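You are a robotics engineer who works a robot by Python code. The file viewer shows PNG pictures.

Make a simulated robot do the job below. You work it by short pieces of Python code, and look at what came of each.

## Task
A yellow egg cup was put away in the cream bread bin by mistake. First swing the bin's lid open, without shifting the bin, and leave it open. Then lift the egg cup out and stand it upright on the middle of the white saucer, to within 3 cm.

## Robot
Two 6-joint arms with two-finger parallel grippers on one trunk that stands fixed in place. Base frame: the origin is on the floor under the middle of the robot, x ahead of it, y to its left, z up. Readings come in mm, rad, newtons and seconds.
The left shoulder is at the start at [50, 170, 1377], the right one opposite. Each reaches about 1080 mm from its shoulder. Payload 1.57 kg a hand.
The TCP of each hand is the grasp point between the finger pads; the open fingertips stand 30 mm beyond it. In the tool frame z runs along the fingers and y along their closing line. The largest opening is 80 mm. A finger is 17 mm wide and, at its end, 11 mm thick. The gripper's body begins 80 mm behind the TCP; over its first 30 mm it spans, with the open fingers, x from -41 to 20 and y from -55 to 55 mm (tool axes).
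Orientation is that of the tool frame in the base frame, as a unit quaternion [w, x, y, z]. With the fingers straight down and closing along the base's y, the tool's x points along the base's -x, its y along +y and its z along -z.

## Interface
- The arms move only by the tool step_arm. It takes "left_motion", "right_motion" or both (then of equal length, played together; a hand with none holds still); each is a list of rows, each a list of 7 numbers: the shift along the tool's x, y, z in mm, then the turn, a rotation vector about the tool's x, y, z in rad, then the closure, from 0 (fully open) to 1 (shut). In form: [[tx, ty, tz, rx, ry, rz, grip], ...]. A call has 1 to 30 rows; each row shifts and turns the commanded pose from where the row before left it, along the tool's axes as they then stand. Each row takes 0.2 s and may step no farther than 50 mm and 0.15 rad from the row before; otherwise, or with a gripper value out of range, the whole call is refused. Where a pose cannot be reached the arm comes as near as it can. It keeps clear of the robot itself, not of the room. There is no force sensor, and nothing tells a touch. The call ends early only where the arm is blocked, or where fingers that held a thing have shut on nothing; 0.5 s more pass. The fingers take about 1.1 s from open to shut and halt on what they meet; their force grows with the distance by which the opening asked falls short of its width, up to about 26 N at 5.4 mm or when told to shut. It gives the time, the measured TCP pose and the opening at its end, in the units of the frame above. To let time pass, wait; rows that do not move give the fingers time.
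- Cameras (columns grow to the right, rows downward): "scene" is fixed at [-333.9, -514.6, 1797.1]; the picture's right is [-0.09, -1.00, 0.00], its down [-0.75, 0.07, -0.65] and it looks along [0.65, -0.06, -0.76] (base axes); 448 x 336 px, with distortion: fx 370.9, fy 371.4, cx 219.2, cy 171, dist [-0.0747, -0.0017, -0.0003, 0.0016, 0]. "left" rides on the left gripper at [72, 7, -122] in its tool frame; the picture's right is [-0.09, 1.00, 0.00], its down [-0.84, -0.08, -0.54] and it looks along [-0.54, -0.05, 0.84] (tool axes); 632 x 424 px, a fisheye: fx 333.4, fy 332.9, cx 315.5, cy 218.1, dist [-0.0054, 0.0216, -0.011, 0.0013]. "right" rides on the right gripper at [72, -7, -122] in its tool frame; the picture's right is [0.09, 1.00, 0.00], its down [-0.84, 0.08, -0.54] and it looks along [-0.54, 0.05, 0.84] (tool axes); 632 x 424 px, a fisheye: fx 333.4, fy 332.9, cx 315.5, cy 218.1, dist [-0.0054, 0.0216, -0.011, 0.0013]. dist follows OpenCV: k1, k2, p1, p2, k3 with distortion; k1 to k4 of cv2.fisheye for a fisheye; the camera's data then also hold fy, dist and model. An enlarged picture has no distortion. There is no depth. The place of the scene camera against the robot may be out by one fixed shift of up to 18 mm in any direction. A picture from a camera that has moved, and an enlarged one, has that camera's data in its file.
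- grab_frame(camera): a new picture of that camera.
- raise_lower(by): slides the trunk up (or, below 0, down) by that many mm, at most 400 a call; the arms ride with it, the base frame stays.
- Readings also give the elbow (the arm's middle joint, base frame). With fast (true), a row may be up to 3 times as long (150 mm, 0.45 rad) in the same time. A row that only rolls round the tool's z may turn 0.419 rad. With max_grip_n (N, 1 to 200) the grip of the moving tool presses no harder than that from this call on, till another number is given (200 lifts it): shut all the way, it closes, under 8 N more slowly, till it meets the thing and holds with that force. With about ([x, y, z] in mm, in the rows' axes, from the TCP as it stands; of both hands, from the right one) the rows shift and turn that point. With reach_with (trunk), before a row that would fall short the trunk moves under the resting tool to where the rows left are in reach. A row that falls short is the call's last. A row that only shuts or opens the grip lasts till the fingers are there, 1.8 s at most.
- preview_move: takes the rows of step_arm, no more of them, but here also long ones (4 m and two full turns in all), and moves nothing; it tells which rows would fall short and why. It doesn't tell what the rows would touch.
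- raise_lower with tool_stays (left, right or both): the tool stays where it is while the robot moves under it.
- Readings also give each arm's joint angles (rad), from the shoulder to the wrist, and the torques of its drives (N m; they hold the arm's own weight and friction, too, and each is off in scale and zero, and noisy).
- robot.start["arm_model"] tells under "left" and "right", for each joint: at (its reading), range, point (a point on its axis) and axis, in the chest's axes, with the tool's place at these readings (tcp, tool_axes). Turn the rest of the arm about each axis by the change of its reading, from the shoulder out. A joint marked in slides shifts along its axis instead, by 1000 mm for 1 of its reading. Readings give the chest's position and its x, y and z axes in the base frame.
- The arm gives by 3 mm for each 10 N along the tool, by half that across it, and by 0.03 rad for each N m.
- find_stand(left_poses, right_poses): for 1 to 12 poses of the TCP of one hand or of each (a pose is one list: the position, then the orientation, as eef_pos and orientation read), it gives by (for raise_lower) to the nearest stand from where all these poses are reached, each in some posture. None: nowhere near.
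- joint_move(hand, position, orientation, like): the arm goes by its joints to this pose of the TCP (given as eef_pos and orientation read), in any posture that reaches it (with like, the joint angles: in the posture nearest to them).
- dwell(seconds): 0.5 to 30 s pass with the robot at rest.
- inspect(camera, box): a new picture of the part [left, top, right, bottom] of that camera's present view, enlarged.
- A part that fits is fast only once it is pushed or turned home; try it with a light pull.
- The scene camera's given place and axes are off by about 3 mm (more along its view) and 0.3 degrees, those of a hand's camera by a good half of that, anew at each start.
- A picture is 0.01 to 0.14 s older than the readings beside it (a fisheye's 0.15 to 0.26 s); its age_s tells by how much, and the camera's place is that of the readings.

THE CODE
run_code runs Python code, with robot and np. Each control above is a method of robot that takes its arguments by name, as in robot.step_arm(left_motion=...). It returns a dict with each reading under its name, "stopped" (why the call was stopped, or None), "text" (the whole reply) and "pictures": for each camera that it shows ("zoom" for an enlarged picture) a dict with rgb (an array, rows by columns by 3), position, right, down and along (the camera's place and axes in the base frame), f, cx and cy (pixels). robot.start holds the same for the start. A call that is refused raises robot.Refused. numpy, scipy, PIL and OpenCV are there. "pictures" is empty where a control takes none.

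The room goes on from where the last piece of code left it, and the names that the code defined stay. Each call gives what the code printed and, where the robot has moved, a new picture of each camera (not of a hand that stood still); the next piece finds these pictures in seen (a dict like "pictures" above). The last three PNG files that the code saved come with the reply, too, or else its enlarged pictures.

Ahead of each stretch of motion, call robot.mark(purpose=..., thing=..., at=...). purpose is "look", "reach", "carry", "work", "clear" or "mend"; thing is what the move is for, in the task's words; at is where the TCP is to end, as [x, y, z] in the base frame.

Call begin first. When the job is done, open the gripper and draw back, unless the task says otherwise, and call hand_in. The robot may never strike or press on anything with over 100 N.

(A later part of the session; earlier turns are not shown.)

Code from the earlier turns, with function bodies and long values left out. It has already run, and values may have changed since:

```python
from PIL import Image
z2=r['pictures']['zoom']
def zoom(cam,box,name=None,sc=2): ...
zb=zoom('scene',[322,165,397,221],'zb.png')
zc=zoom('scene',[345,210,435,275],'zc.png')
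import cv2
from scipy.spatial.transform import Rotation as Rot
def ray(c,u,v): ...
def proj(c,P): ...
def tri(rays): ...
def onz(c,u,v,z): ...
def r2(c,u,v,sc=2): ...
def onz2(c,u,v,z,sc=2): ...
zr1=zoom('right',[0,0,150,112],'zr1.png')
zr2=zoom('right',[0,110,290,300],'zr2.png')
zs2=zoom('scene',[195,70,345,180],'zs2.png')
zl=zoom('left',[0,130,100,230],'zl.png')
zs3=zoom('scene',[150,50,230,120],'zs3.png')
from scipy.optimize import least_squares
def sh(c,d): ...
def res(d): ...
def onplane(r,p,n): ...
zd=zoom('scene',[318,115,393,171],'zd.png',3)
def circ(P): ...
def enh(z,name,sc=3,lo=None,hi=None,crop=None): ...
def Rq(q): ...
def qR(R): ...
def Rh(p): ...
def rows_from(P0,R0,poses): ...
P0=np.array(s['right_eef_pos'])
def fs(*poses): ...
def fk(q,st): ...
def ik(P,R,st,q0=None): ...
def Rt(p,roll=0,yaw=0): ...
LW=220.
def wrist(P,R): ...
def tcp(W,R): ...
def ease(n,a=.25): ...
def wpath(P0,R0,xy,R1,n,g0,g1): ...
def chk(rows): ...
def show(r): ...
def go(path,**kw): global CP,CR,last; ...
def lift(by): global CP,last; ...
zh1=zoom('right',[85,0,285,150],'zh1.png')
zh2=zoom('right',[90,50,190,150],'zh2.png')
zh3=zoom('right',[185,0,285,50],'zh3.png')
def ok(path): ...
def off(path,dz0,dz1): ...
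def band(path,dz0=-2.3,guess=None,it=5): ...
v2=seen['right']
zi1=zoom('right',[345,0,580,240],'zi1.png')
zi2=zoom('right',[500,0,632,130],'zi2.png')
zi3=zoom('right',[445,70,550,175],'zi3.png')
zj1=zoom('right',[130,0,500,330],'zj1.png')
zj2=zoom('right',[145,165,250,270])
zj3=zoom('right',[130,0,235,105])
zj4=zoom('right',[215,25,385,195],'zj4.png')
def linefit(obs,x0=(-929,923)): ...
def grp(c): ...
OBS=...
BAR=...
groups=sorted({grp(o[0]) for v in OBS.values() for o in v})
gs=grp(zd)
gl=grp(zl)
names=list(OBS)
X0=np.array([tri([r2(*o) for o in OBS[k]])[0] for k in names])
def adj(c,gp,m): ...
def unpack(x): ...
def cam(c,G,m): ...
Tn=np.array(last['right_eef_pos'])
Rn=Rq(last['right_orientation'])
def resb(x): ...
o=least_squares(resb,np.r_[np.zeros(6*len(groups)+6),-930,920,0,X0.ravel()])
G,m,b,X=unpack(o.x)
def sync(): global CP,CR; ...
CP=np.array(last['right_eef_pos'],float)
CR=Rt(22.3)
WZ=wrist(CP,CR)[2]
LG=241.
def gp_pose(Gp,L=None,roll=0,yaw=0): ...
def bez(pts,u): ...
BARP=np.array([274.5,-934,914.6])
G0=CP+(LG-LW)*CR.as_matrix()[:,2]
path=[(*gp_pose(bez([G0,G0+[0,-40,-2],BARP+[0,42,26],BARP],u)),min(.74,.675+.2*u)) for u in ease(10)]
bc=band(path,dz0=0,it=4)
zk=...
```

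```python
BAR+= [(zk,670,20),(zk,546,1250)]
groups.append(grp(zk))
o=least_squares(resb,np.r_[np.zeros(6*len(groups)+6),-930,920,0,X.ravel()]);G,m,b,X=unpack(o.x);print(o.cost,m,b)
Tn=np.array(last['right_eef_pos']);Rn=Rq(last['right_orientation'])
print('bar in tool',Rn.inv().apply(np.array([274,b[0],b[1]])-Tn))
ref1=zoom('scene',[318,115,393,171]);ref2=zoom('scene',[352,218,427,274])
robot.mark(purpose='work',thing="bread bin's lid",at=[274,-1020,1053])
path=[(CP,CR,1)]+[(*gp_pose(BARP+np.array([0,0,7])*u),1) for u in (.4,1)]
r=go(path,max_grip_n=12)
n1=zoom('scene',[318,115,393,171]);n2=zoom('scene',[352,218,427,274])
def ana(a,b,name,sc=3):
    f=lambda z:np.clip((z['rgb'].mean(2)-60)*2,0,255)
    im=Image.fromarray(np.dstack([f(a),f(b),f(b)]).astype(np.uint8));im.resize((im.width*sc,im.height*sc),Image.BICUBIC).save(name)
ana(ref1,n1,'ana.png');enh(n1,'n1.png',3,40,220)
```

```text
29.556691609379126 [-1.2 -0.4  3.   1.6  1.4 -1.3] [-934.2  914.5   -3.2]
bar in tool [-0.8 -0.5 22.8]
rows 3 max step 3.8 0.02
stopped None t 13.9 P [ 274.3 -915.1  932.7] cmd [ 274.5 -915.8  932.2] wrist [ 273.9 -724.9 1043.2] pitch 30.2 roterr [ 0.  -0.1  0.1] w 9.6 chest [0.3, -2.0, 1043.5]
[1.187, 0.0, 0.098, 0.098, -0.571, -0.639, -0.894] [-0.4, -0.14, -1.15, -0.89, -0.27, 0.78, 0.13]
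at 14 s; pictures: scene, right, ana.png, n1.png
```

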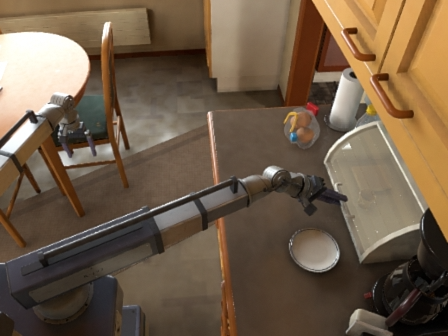

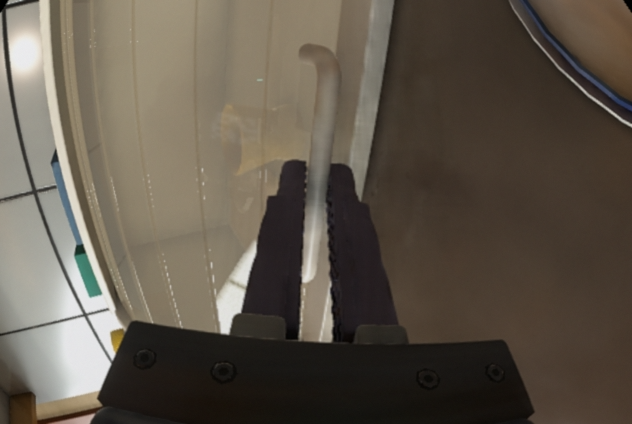

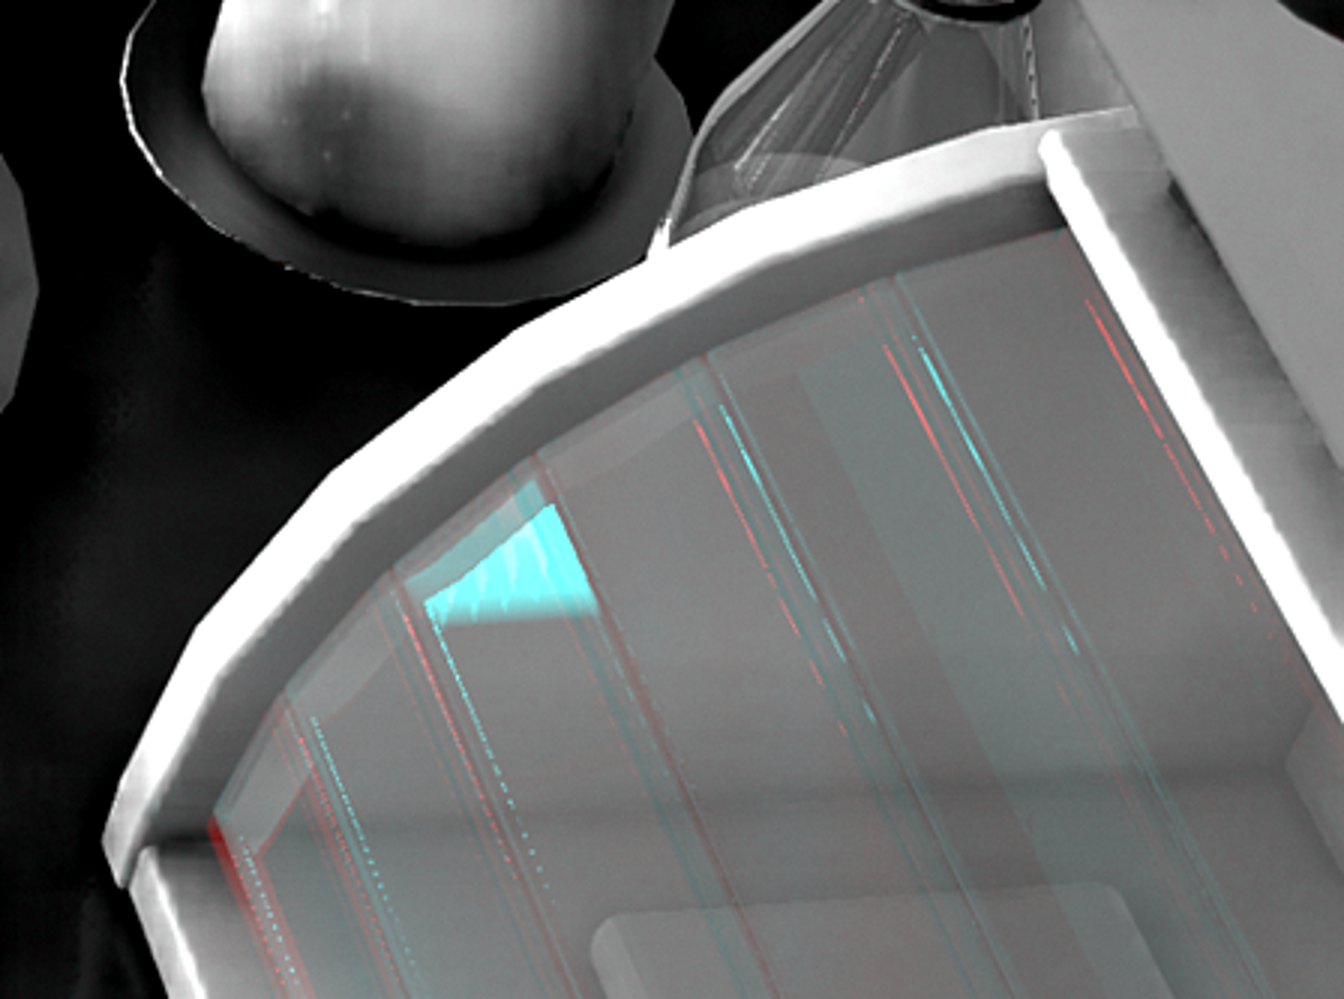

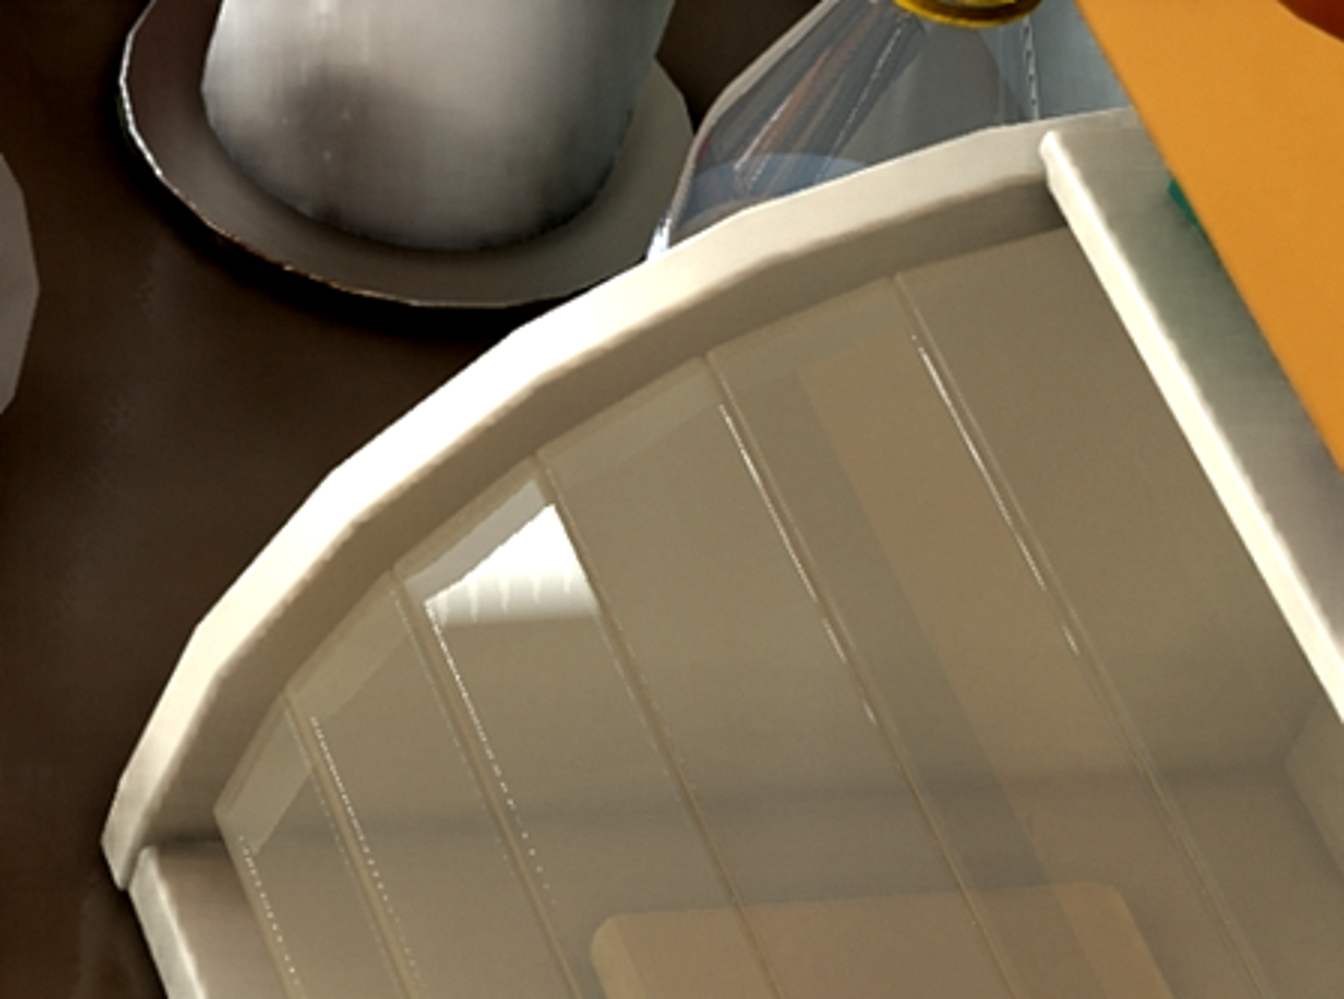

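```python
CP=CP+[-.2,.9,.4];WZ=wrist(CP,CR)[2];LG=242.5
PIV=np.array([274.3,-1103,896.5])
def arc(a,R=169.3): a=np.radians(a);return PIV+[0,R*np.cos(a),R*np.sin(a)]
Gc=CP+(LG-LW)*CR.as_matrix()[:,2];a0=np.degrees(np.arctan2(Gc[2]-PIV[2],Gc[1]-PIV[1]));print(Gc,a0,np.linalg.norm(Gc-PIV))
path=[(*gp_pose(arc(a0+(43-a0)*u)),1) for u in ease(12,.2)]
print(ok(path))
def binshift():
    a=zoom('scene',[318,115,393,171]);c=zoom('scene',[352,218,427,274]);out=[]
    for R_,N_,(l,t,rr,bb) in [(ref1,a,(22,245,48,305)),(ref1,a,(315,30,362,56)),(ref2,c,(30,235,90,275))]:
        g0=R_['rgb'].mean(2).astype(np.float32);g1=N_['rgb'].mean(2).astype(np.float32)
        mt=cv2.matchTemplate(g1[t-20:bb+20,l-20:rr+20],g0[t:bb,l:rr],cv2.TM_CCOEFF_NORMED);j,i=np.unravel_index(mt.argmax(),mt.shape);out.append((int(i-20),int(j-20),round(float(mt.max()),2)))
    print('bin shift px (0.6mm each)',out);return a,c,out
if ok(path):
    r=go(path);a,c,_=binshift();ana(ref1,a,'ana.png',2);zm=zoom('right',[150,20,480,300],'zm.png')
```

```text
[ 274.3 -934.4  921.2] 8.3498595652151 170.4094291945765
True
rows 12 max step 9.9 0.046
stopped None t 16.6 P [ 274.5 -956.3 1014.6] cmd [ 274.3 -956.9 1014.8] wrist [ 274.8 -738.  1042.2] pitch 7.2 roterr [0.2 0.1 0.1] w 9.6 chest [0.4, -1.8, 1043.5]
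[1.194, 0.0, 0.105, 0.105, -1.239, -0.4, -0.307] [1.48, -0.15, 0.35, 0.54, -0.64, 0.2, -0.02]
bin shift px (0.6mm each) [(1, -1, 0.89), (1, 0, 0.99), (0, -1, 0.99)]
at 17 s; pictures: scene, right, ana.png, zm.png
```

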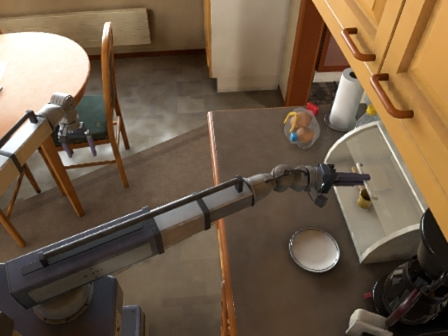

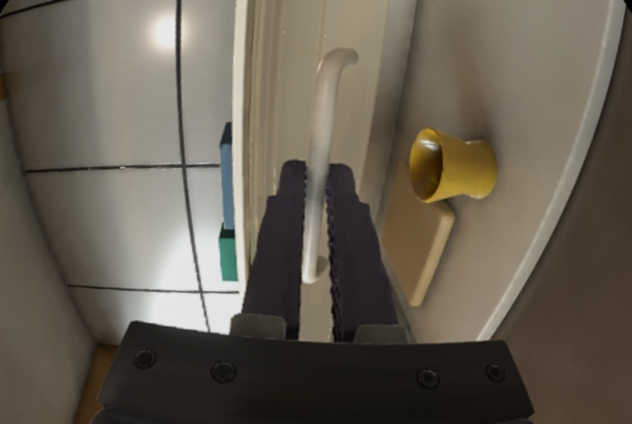

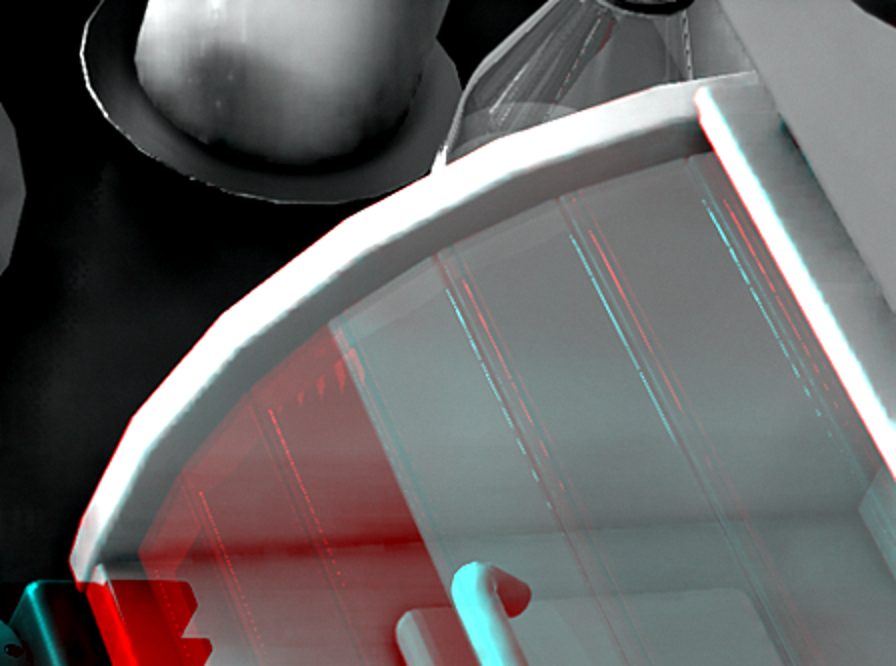

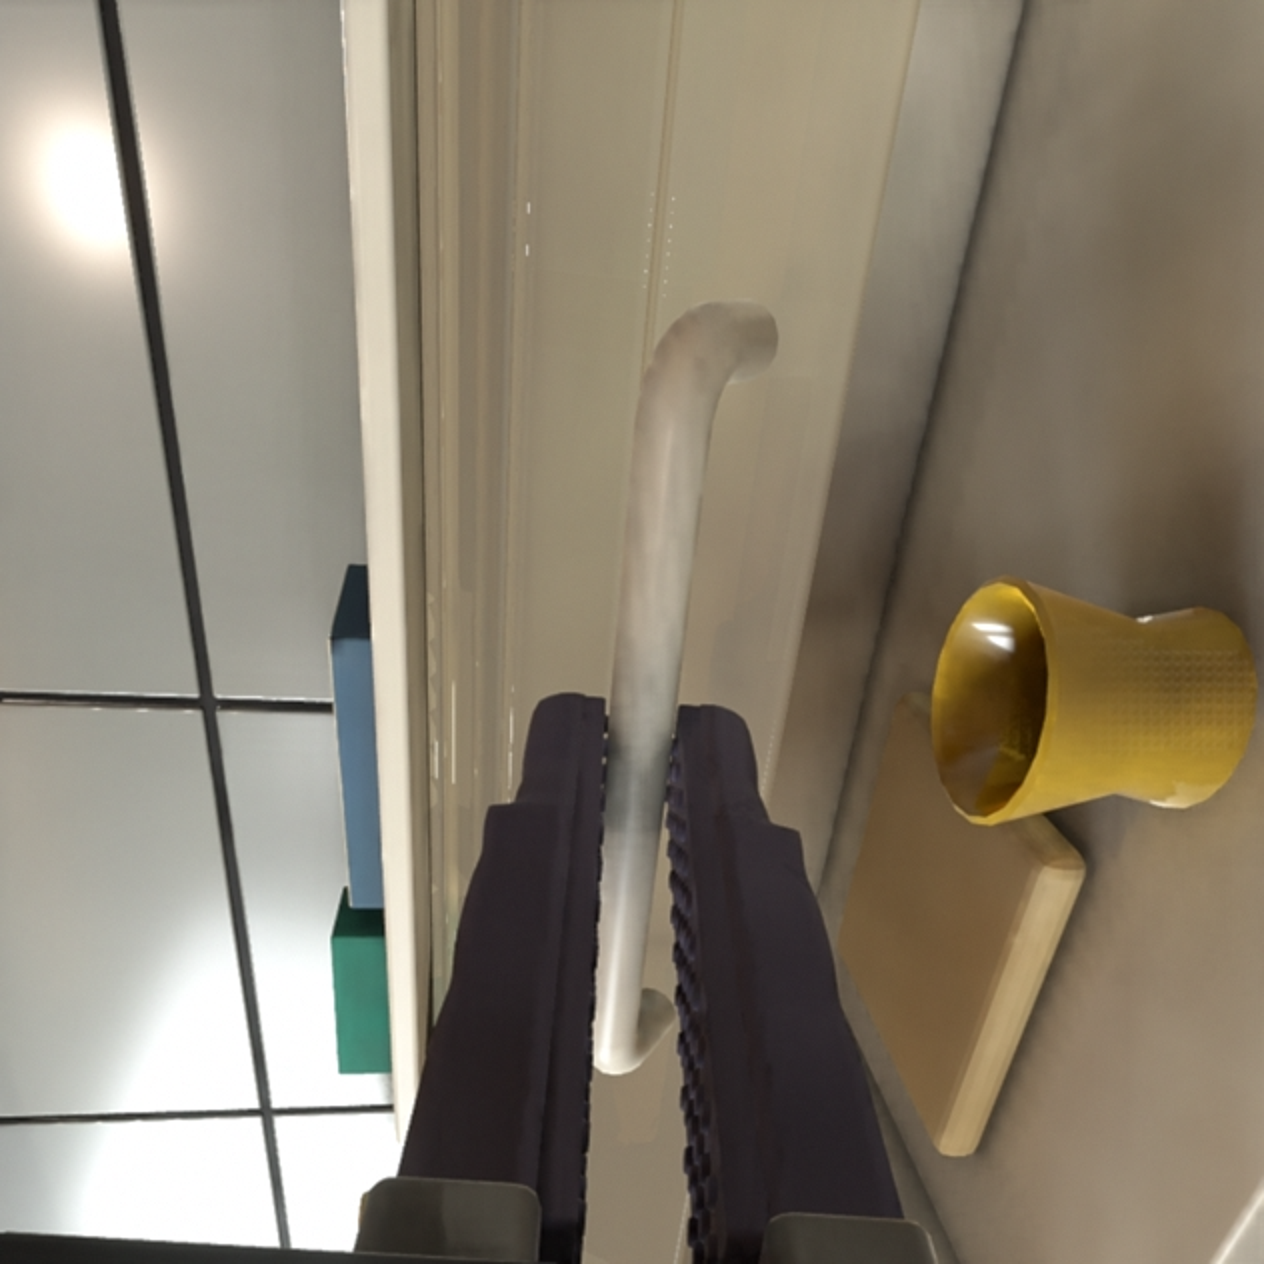

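```python
v4=seen['right'];zcup1=zoom('right',[395,110,510,220],'zcup1.png')
path=[(*gp_pose(arc(43+6*u,169.3+.4*u)),1) for u in ease(3,.25)]
r=go(path);a,c,out=binshift();ac=49
if not r['stopped'] and max(abs(out[1][0]),abs(out[2][0]),abs(out[1][1]))<=3:
    path=[(*gp_pose(arc(49+16*u,169.7)),1) for u in ease(7,.25)]
    if ok(path):
        r=go(path);a,c,out=binshift();ac=65
ana(ref1,a,'ana.png',2);zm=zoom('right',[150,20,480,300],'zm.png')
```

```text
rows 3 max step 7.5 0.023
stopped None t 17.5 P [ 274.4 -962.8 1027.9] cmd [ 274.3 -969.2 1026.3] wrist [ 274.4 -743.4 1044.7] pitch 4.4 roterr [ 0.  -0.   0.2] w 10.0 chest [-0.3, 0.5, 1044.1]
[1.197, 0.0, 0.108, 0.108, -1.365, -0.379, -0.187] [3.7, -0.18, 12.47, 11.37, -0.87, 0.37, -0.1]
bin shift px (0.6mm each) [(-14, -1, 0.86), (-16, 0, 0.98), (-17, 0, 0.99)]
at 18 s; pictures: scene, right, zcup1.png, ana.png, zm.png
```

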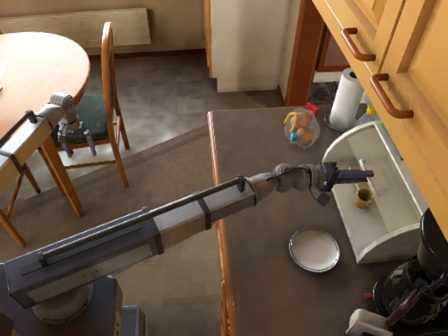

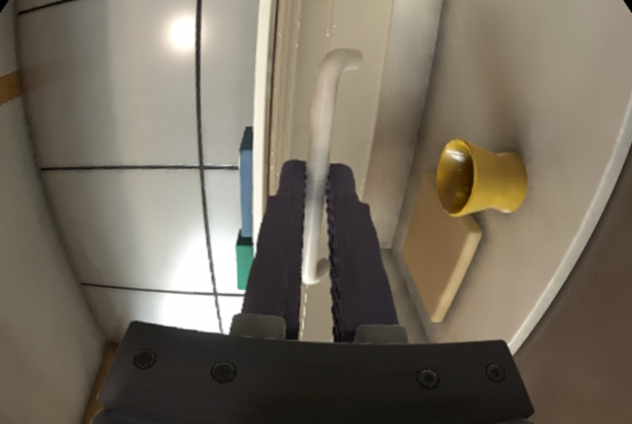

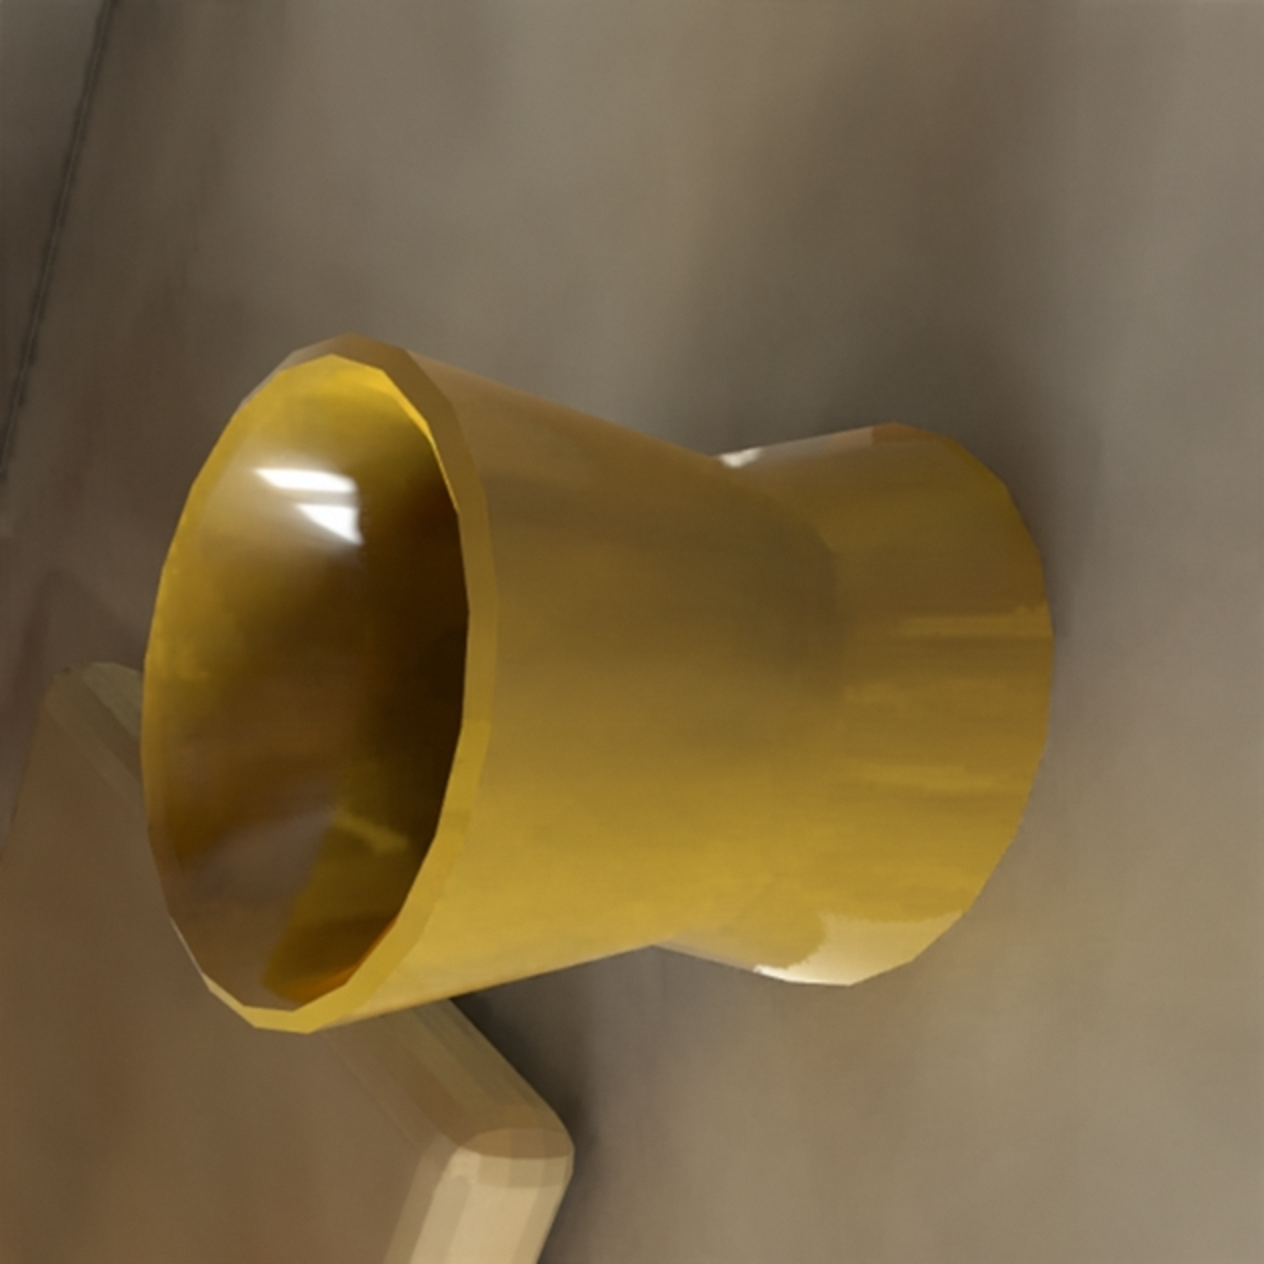

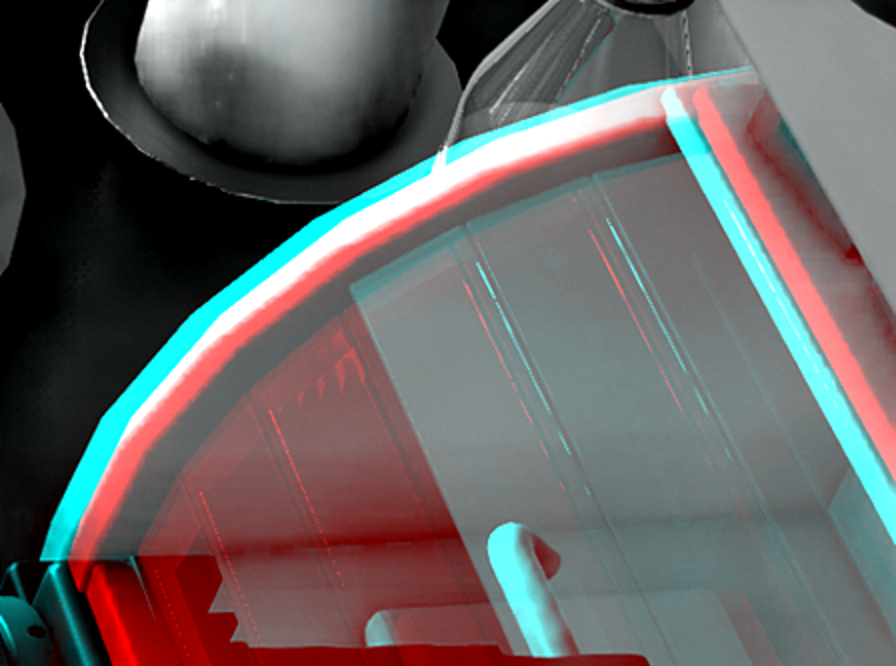

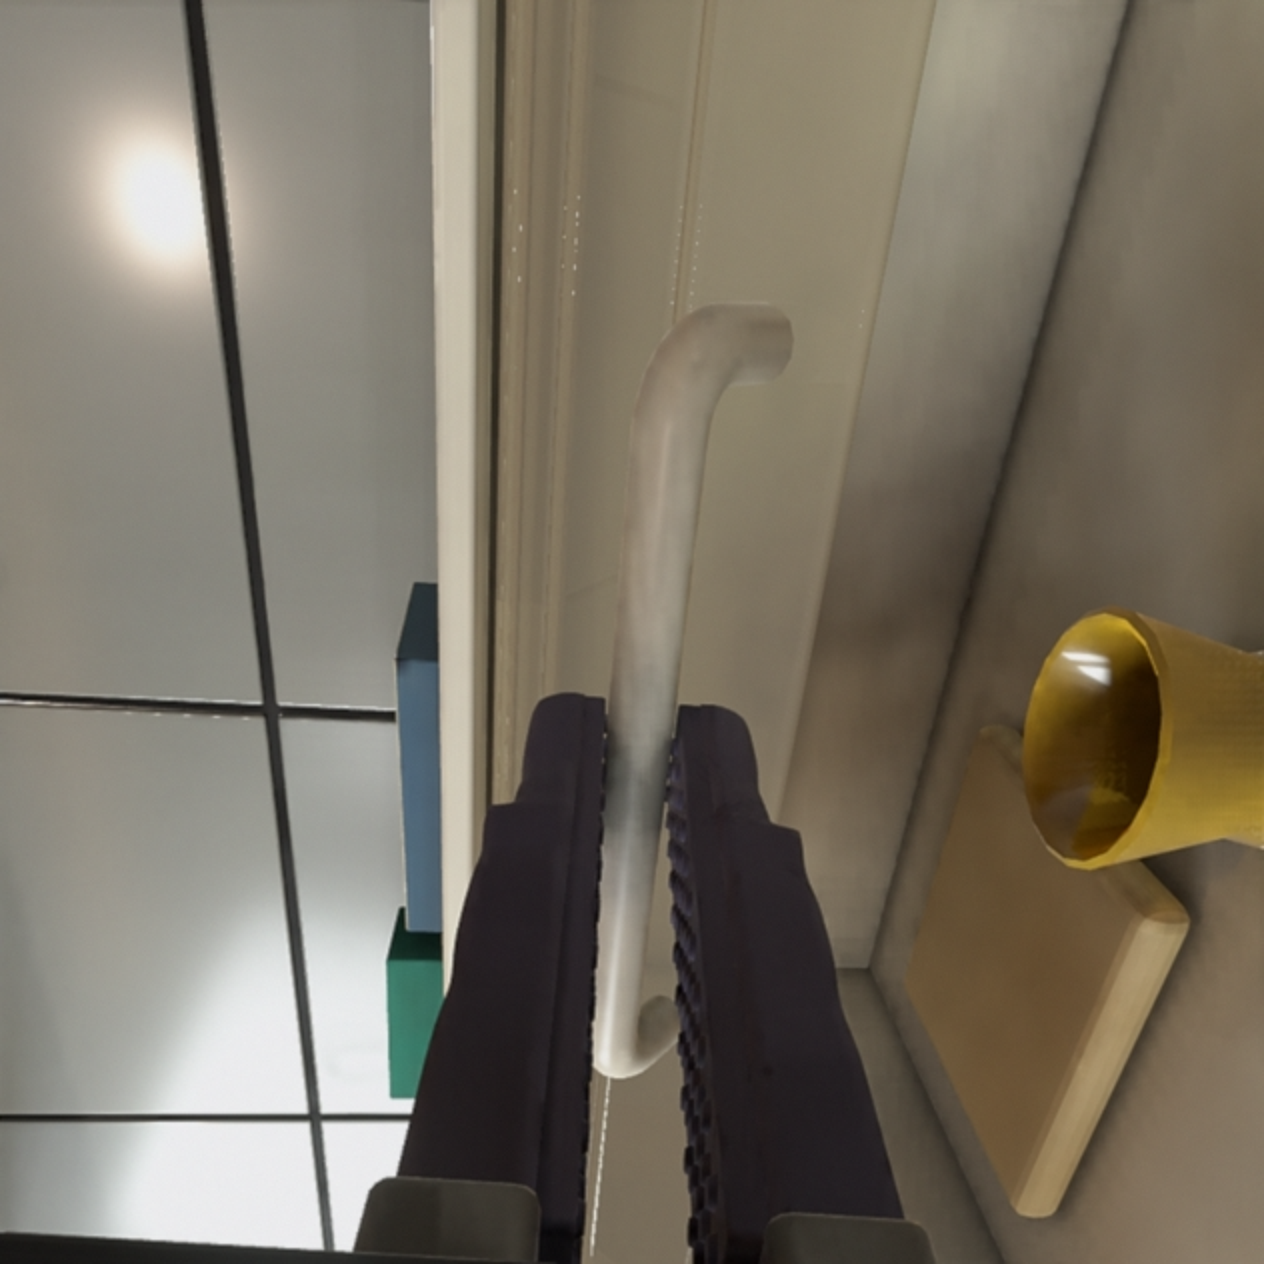

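```python
C_=lambda c:cam(c,G,m)
zn=zm
print('tile cross',tri([r2(C_(zn),269,711),r2(C_(zj1),14,600),ray(C_(v2),313,121),ray(C_(v4),184,165)]))
def lidang(img,u,v,dy,sc=2):
    P=onplane(r2(C_(img),u,v,sc),[445.7,0,0],np.array([1,0,0]));return P,np.degrees(np.arctan2(P[2]-895.3,P[1]-(-1104+dy)))
print('closed',lidang(zd,207,830,0,3))
p0=onz2(C_(ref1),698,90,1057);p1=onz2(C_(a),666,90,1057);print('bin shift',p1-p0)
print('now',lidang(a,351,288,(p1-p0)[1]))
th=np.radians(lidang(a,351,288,(p1-p0)[1])[1]-lidang(zd,207,830,0,3)[1]);print('rot',np.degrees(th),'rear edge y',-1104+(p1-p0)[1]-150*np.sin(th))
zo=zoom('scene',[300,110,448,275],'zo.png',3)
```

```text
tile cross (array([  357.6, -1183.3,  1128.8]), [3.6, 3.3, 0.8, 1.3])
closed (array([ 445.7, -953.9,  898.8]), np.float64(1.342586708502702))
bin shift [0.7 8.2 0. ]
now (array([ 445.7, -988.1, 1000.3]), np.float64(44.2764676022692))
rot 42.9338808937665 rear edge y -1197.9511922238025
at 18 s; pictures: zo.png
```

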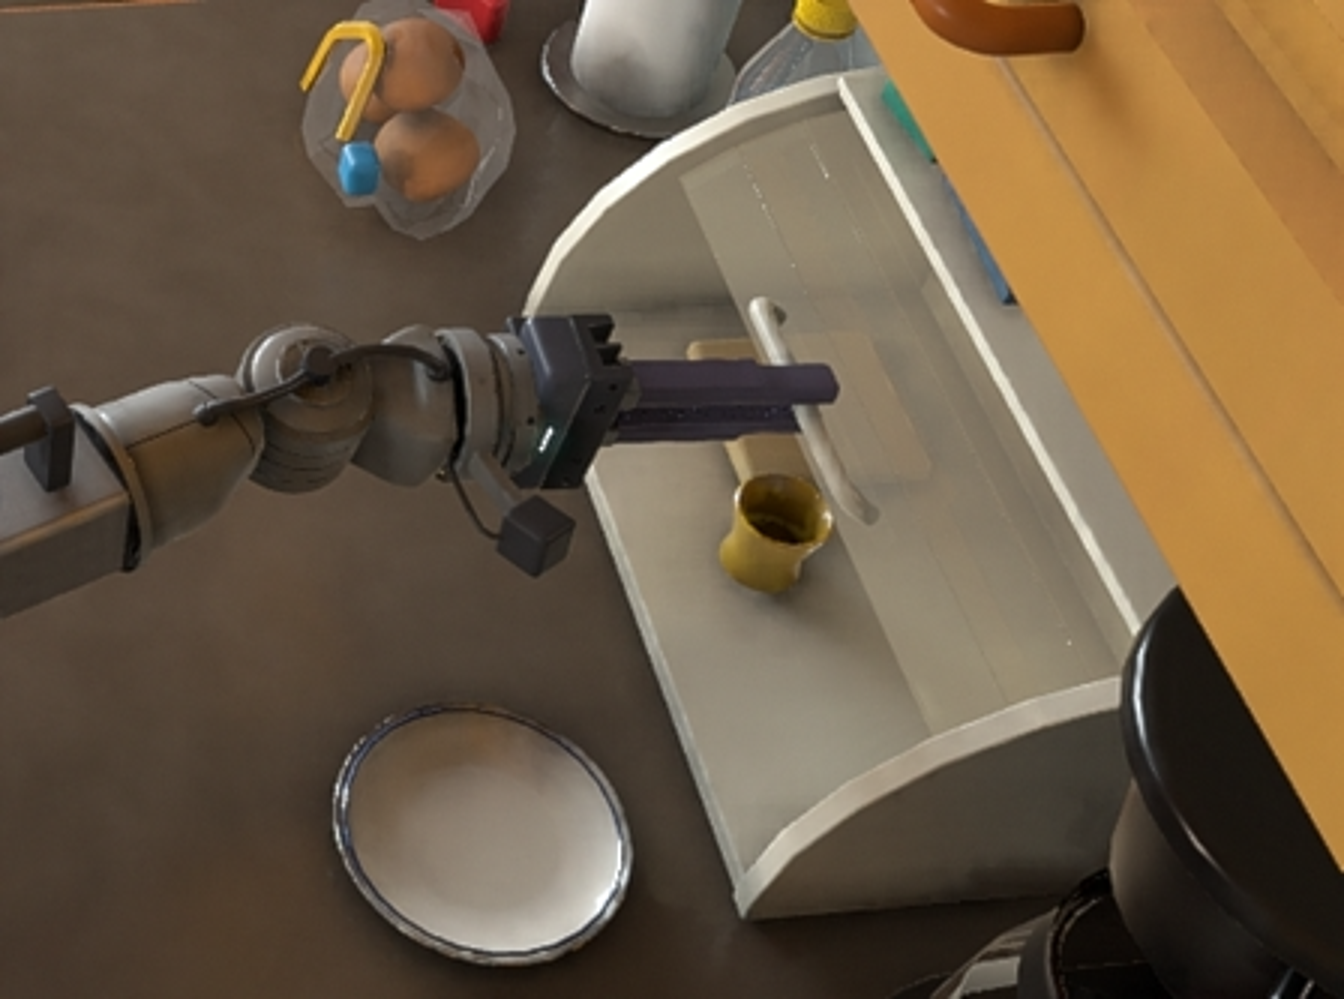

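```python
Pm=np.array(last['right_eef_pos']);Rm=Rq(last['right_orientation'])
Gb=Pm+(LG-LW)*Rm.as_matrix()[:,2];print(Gb)
robot.mark(purpose='clear',thing="bread bin's lid",at=[274,-860,1020])
path=[(*gp_pose(Gb),1),(*gp_pose(Gb),.77)]
r=go(path);a2,c2,out=binshift();ana(a,a2,'ana.png',2);zm2=zoom('right',[240,110,400,230],'zm.png')
```

```text
[ 274.4 -985.2 1026.2]
rows 2 max step 6.6 0.007
stopped None t 18.4 P [ 275.1 -962.5 1029.2] cmd [ 274.4 -962.8 1027.8] wrist [ 275.1 -743.  1044.1] pitch 3.9 roterr [0.1 0.  0. ] w 18.4 chest [-0.5, -0.8, 1044.8]
[1.197, 0.0, 0.106, 0.106, -1.393, -0.379, -0.164] [0.91, -0.22, 1.71, 1.76, -0.24, 0.01, 0.03]
bin shift px (0.6mm each) [(-15, -1, 0.87), (-17, 0, 0.98), (-18, 0, 0.98)]
at 18 s; pictures: scene, right, ana.png, zm.png
```

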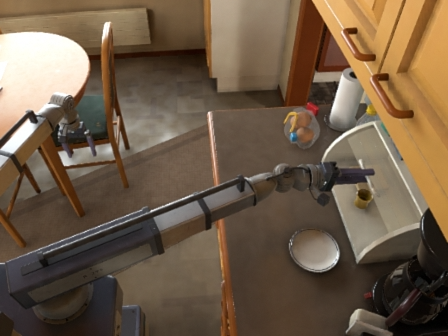

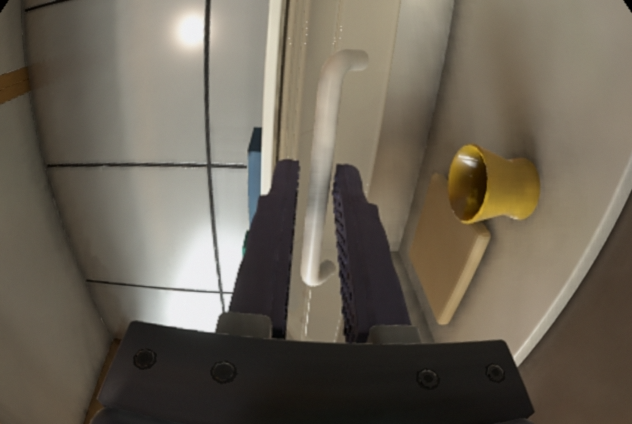

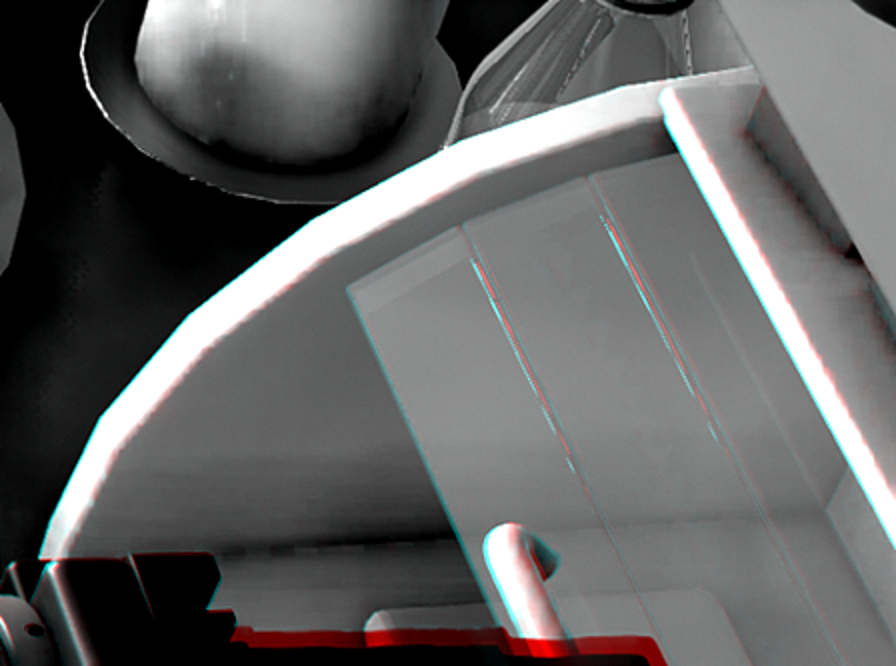

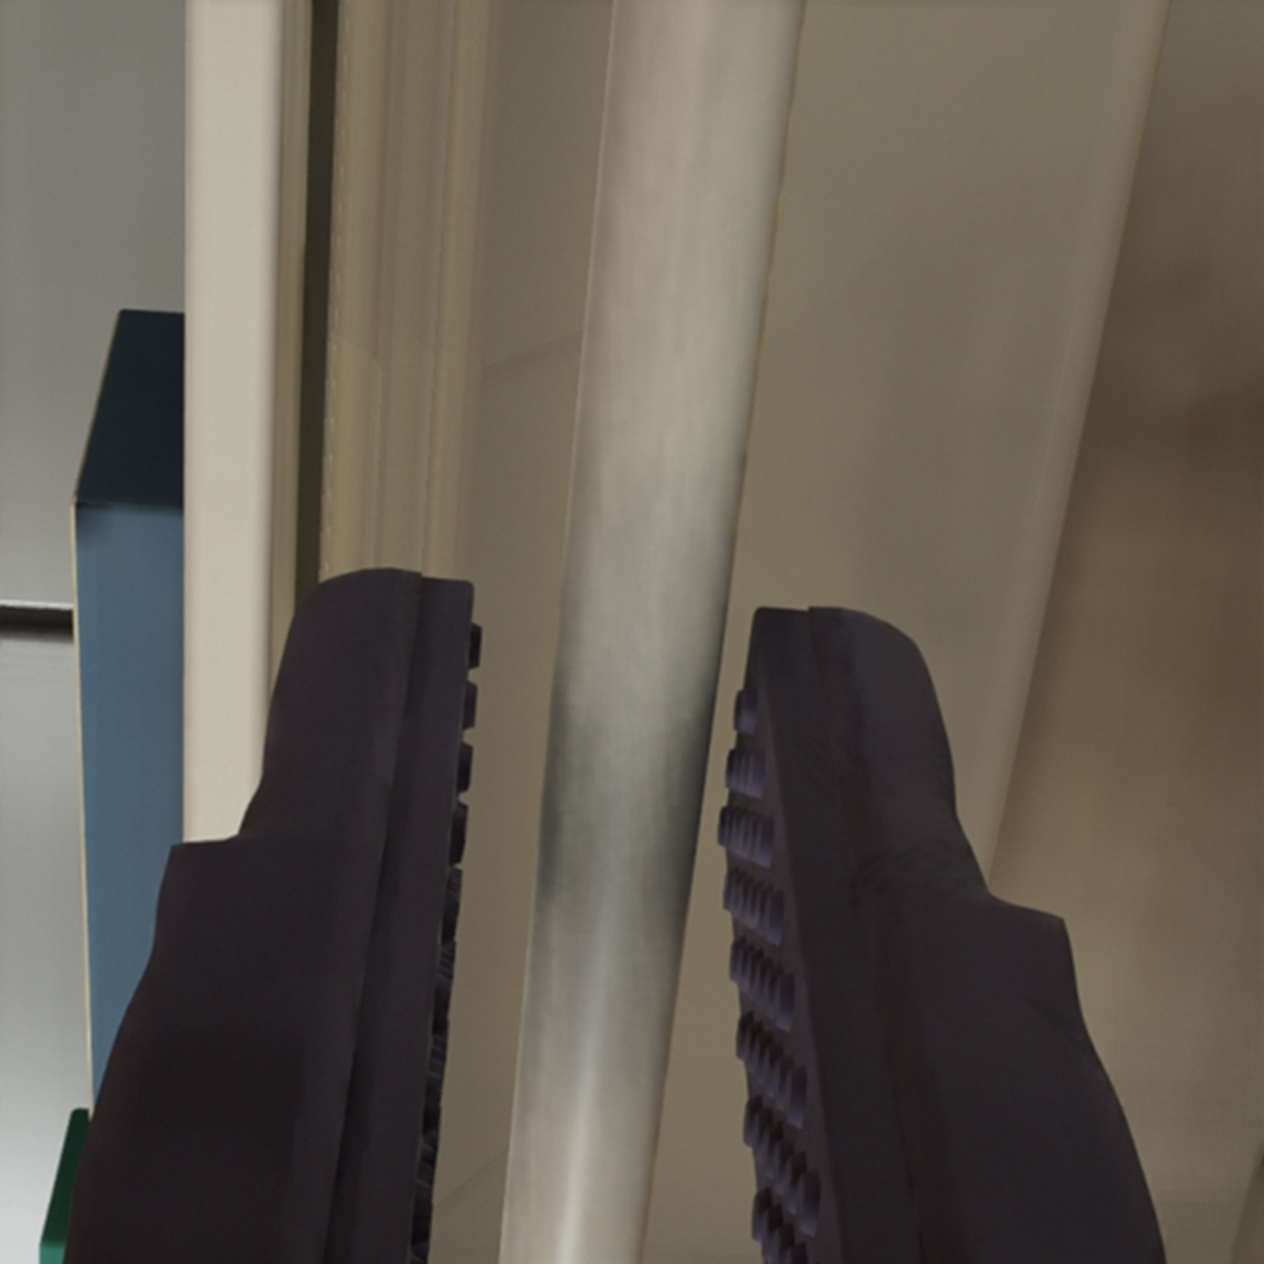

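```python
zc1=zoom('right',[435,125,555,240],'zc1.png');zc2=zoom('scene',[330,172,405,228],'zc2.png',3)
def ymask(z):
    h=cv2.cvtColor(z['rgb'],cv2.COLOR_RGB2HSV);k=((h[...,0]>=12)&(h[...,0]<=32)&(h[...,1]>140)).astype(np.uint8)
    n,l,st,_=cv2.connectedComponentsWithStats(k);i=1+st[1:,4].argmax();k=(l==i).astype(np.uint8)
    cs,_=cv2.findContours(k,cv2.RETR_EXTERNAL,cv2.CHAIN_APPROX_NONE);return max(cs,key=len)[:,0].astype(float)
ang=np.linspace(0,2*np.pi,60,endpoint=False)
def ring(x,y,z,r): return np.c_[x+r*np.cos(ang),y+r*np.sin(ang),np.full(60,z)]
def hulls(c,p):
    x,y,z0,z1,z2,r0,r1,r2_=p
    return [cv2.convexHull(proj(c,np.r_[ring(x,y,za_,ra),ring(x,y,zb__,rb)]).astype(np.float32)) for za_,ra,zb__,rb in ((z0,r0,z1,r1),(z1,r1,z2,r2_))]
def sil(c,p,pts):
    H=hulls(c,p);return np.array([max(cv2.pointPolygonTest(h,(float(u),float(v)),True) for h in H) for u,v in pts])*np.linalg.norm(np.array(p[:3])-c['position'])/c['f']
V=[(C_(z),ymask(z)[::st]) for z,st in ((zc1,8),(zc2,3))]
f=least_squares(lambda p:np.concatenate([sil(c,p+[274,-1002,890,907,936,20,17,23],pts) for c,pts in V]),np.ones(8),loss='soft_l1',f_scale=.3,diff_step=.02)
CUP=f.x+[274,-1002,890,907,936,20,17,23];print('cup',CUP,np.abs(f.fun).mean())
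im=zc1['rgb'].copy()
for h in hulls(V[0][0],CUP):cv2.polylines(im,[h.astype(np.int32)],True,(255,0,0),1)
Image.fromarray(im).resize((1264,1264),Image.BICUBIC).save('zc1.png')
SP=[(z2,91,170,1),(z2,155,101,1),(z2,273,195,1),(z2,205,263,1),(z2,112,120,1),(z2,240,131,1),(z2,118,232,1),(z2,257,240,1),(zi2,578,1040,2),(zi2,740,1151,2),(zi2,1170,622,2),(zi2,800,752,2),(zi2,1100,1030,2),(zj1,803,60,2),(zj1,960,361,2),(zj1,1150,294,2),(zj1,840,270,2),(zr1,525,148,2)]
def fsau(p): return [np.hypot(*(onz2(C_(c),u,v,p[2],sc)[:2]-p[:2]))-p[3] for c,u,v,sc in SP]
f=least_squares(fsau,[140,-822,900,72]);SAU=f.x;print('saucer',SAU,f.fun)
print('slice corner',onz2(C_(zm),1160,922,903),onz2(C_(zm),1188,920,892),onz2(C_(zm),985,735,903))
```

```text
cup [  278.3 -1004.    889.8   899.5   933.2    20.     15.8    23.9] 1.1683953934737223
saucer [ 137.2 -822.2  895.    68.3] [-0.7  0.5 -0.7 -0.2 -0.  -1.7  1.   0.2  0.1  0.7 -0.4  0.9 -1.3  0.9
  0.4  0.5 -0.4  0.1]
slice corner [  321.4 -1015.1   903. ] [  324.5 -1020.6   892. ] [  325.1 -1117.6   903. ]
at 18 s; pictures: zc2.png, zc1.png
```

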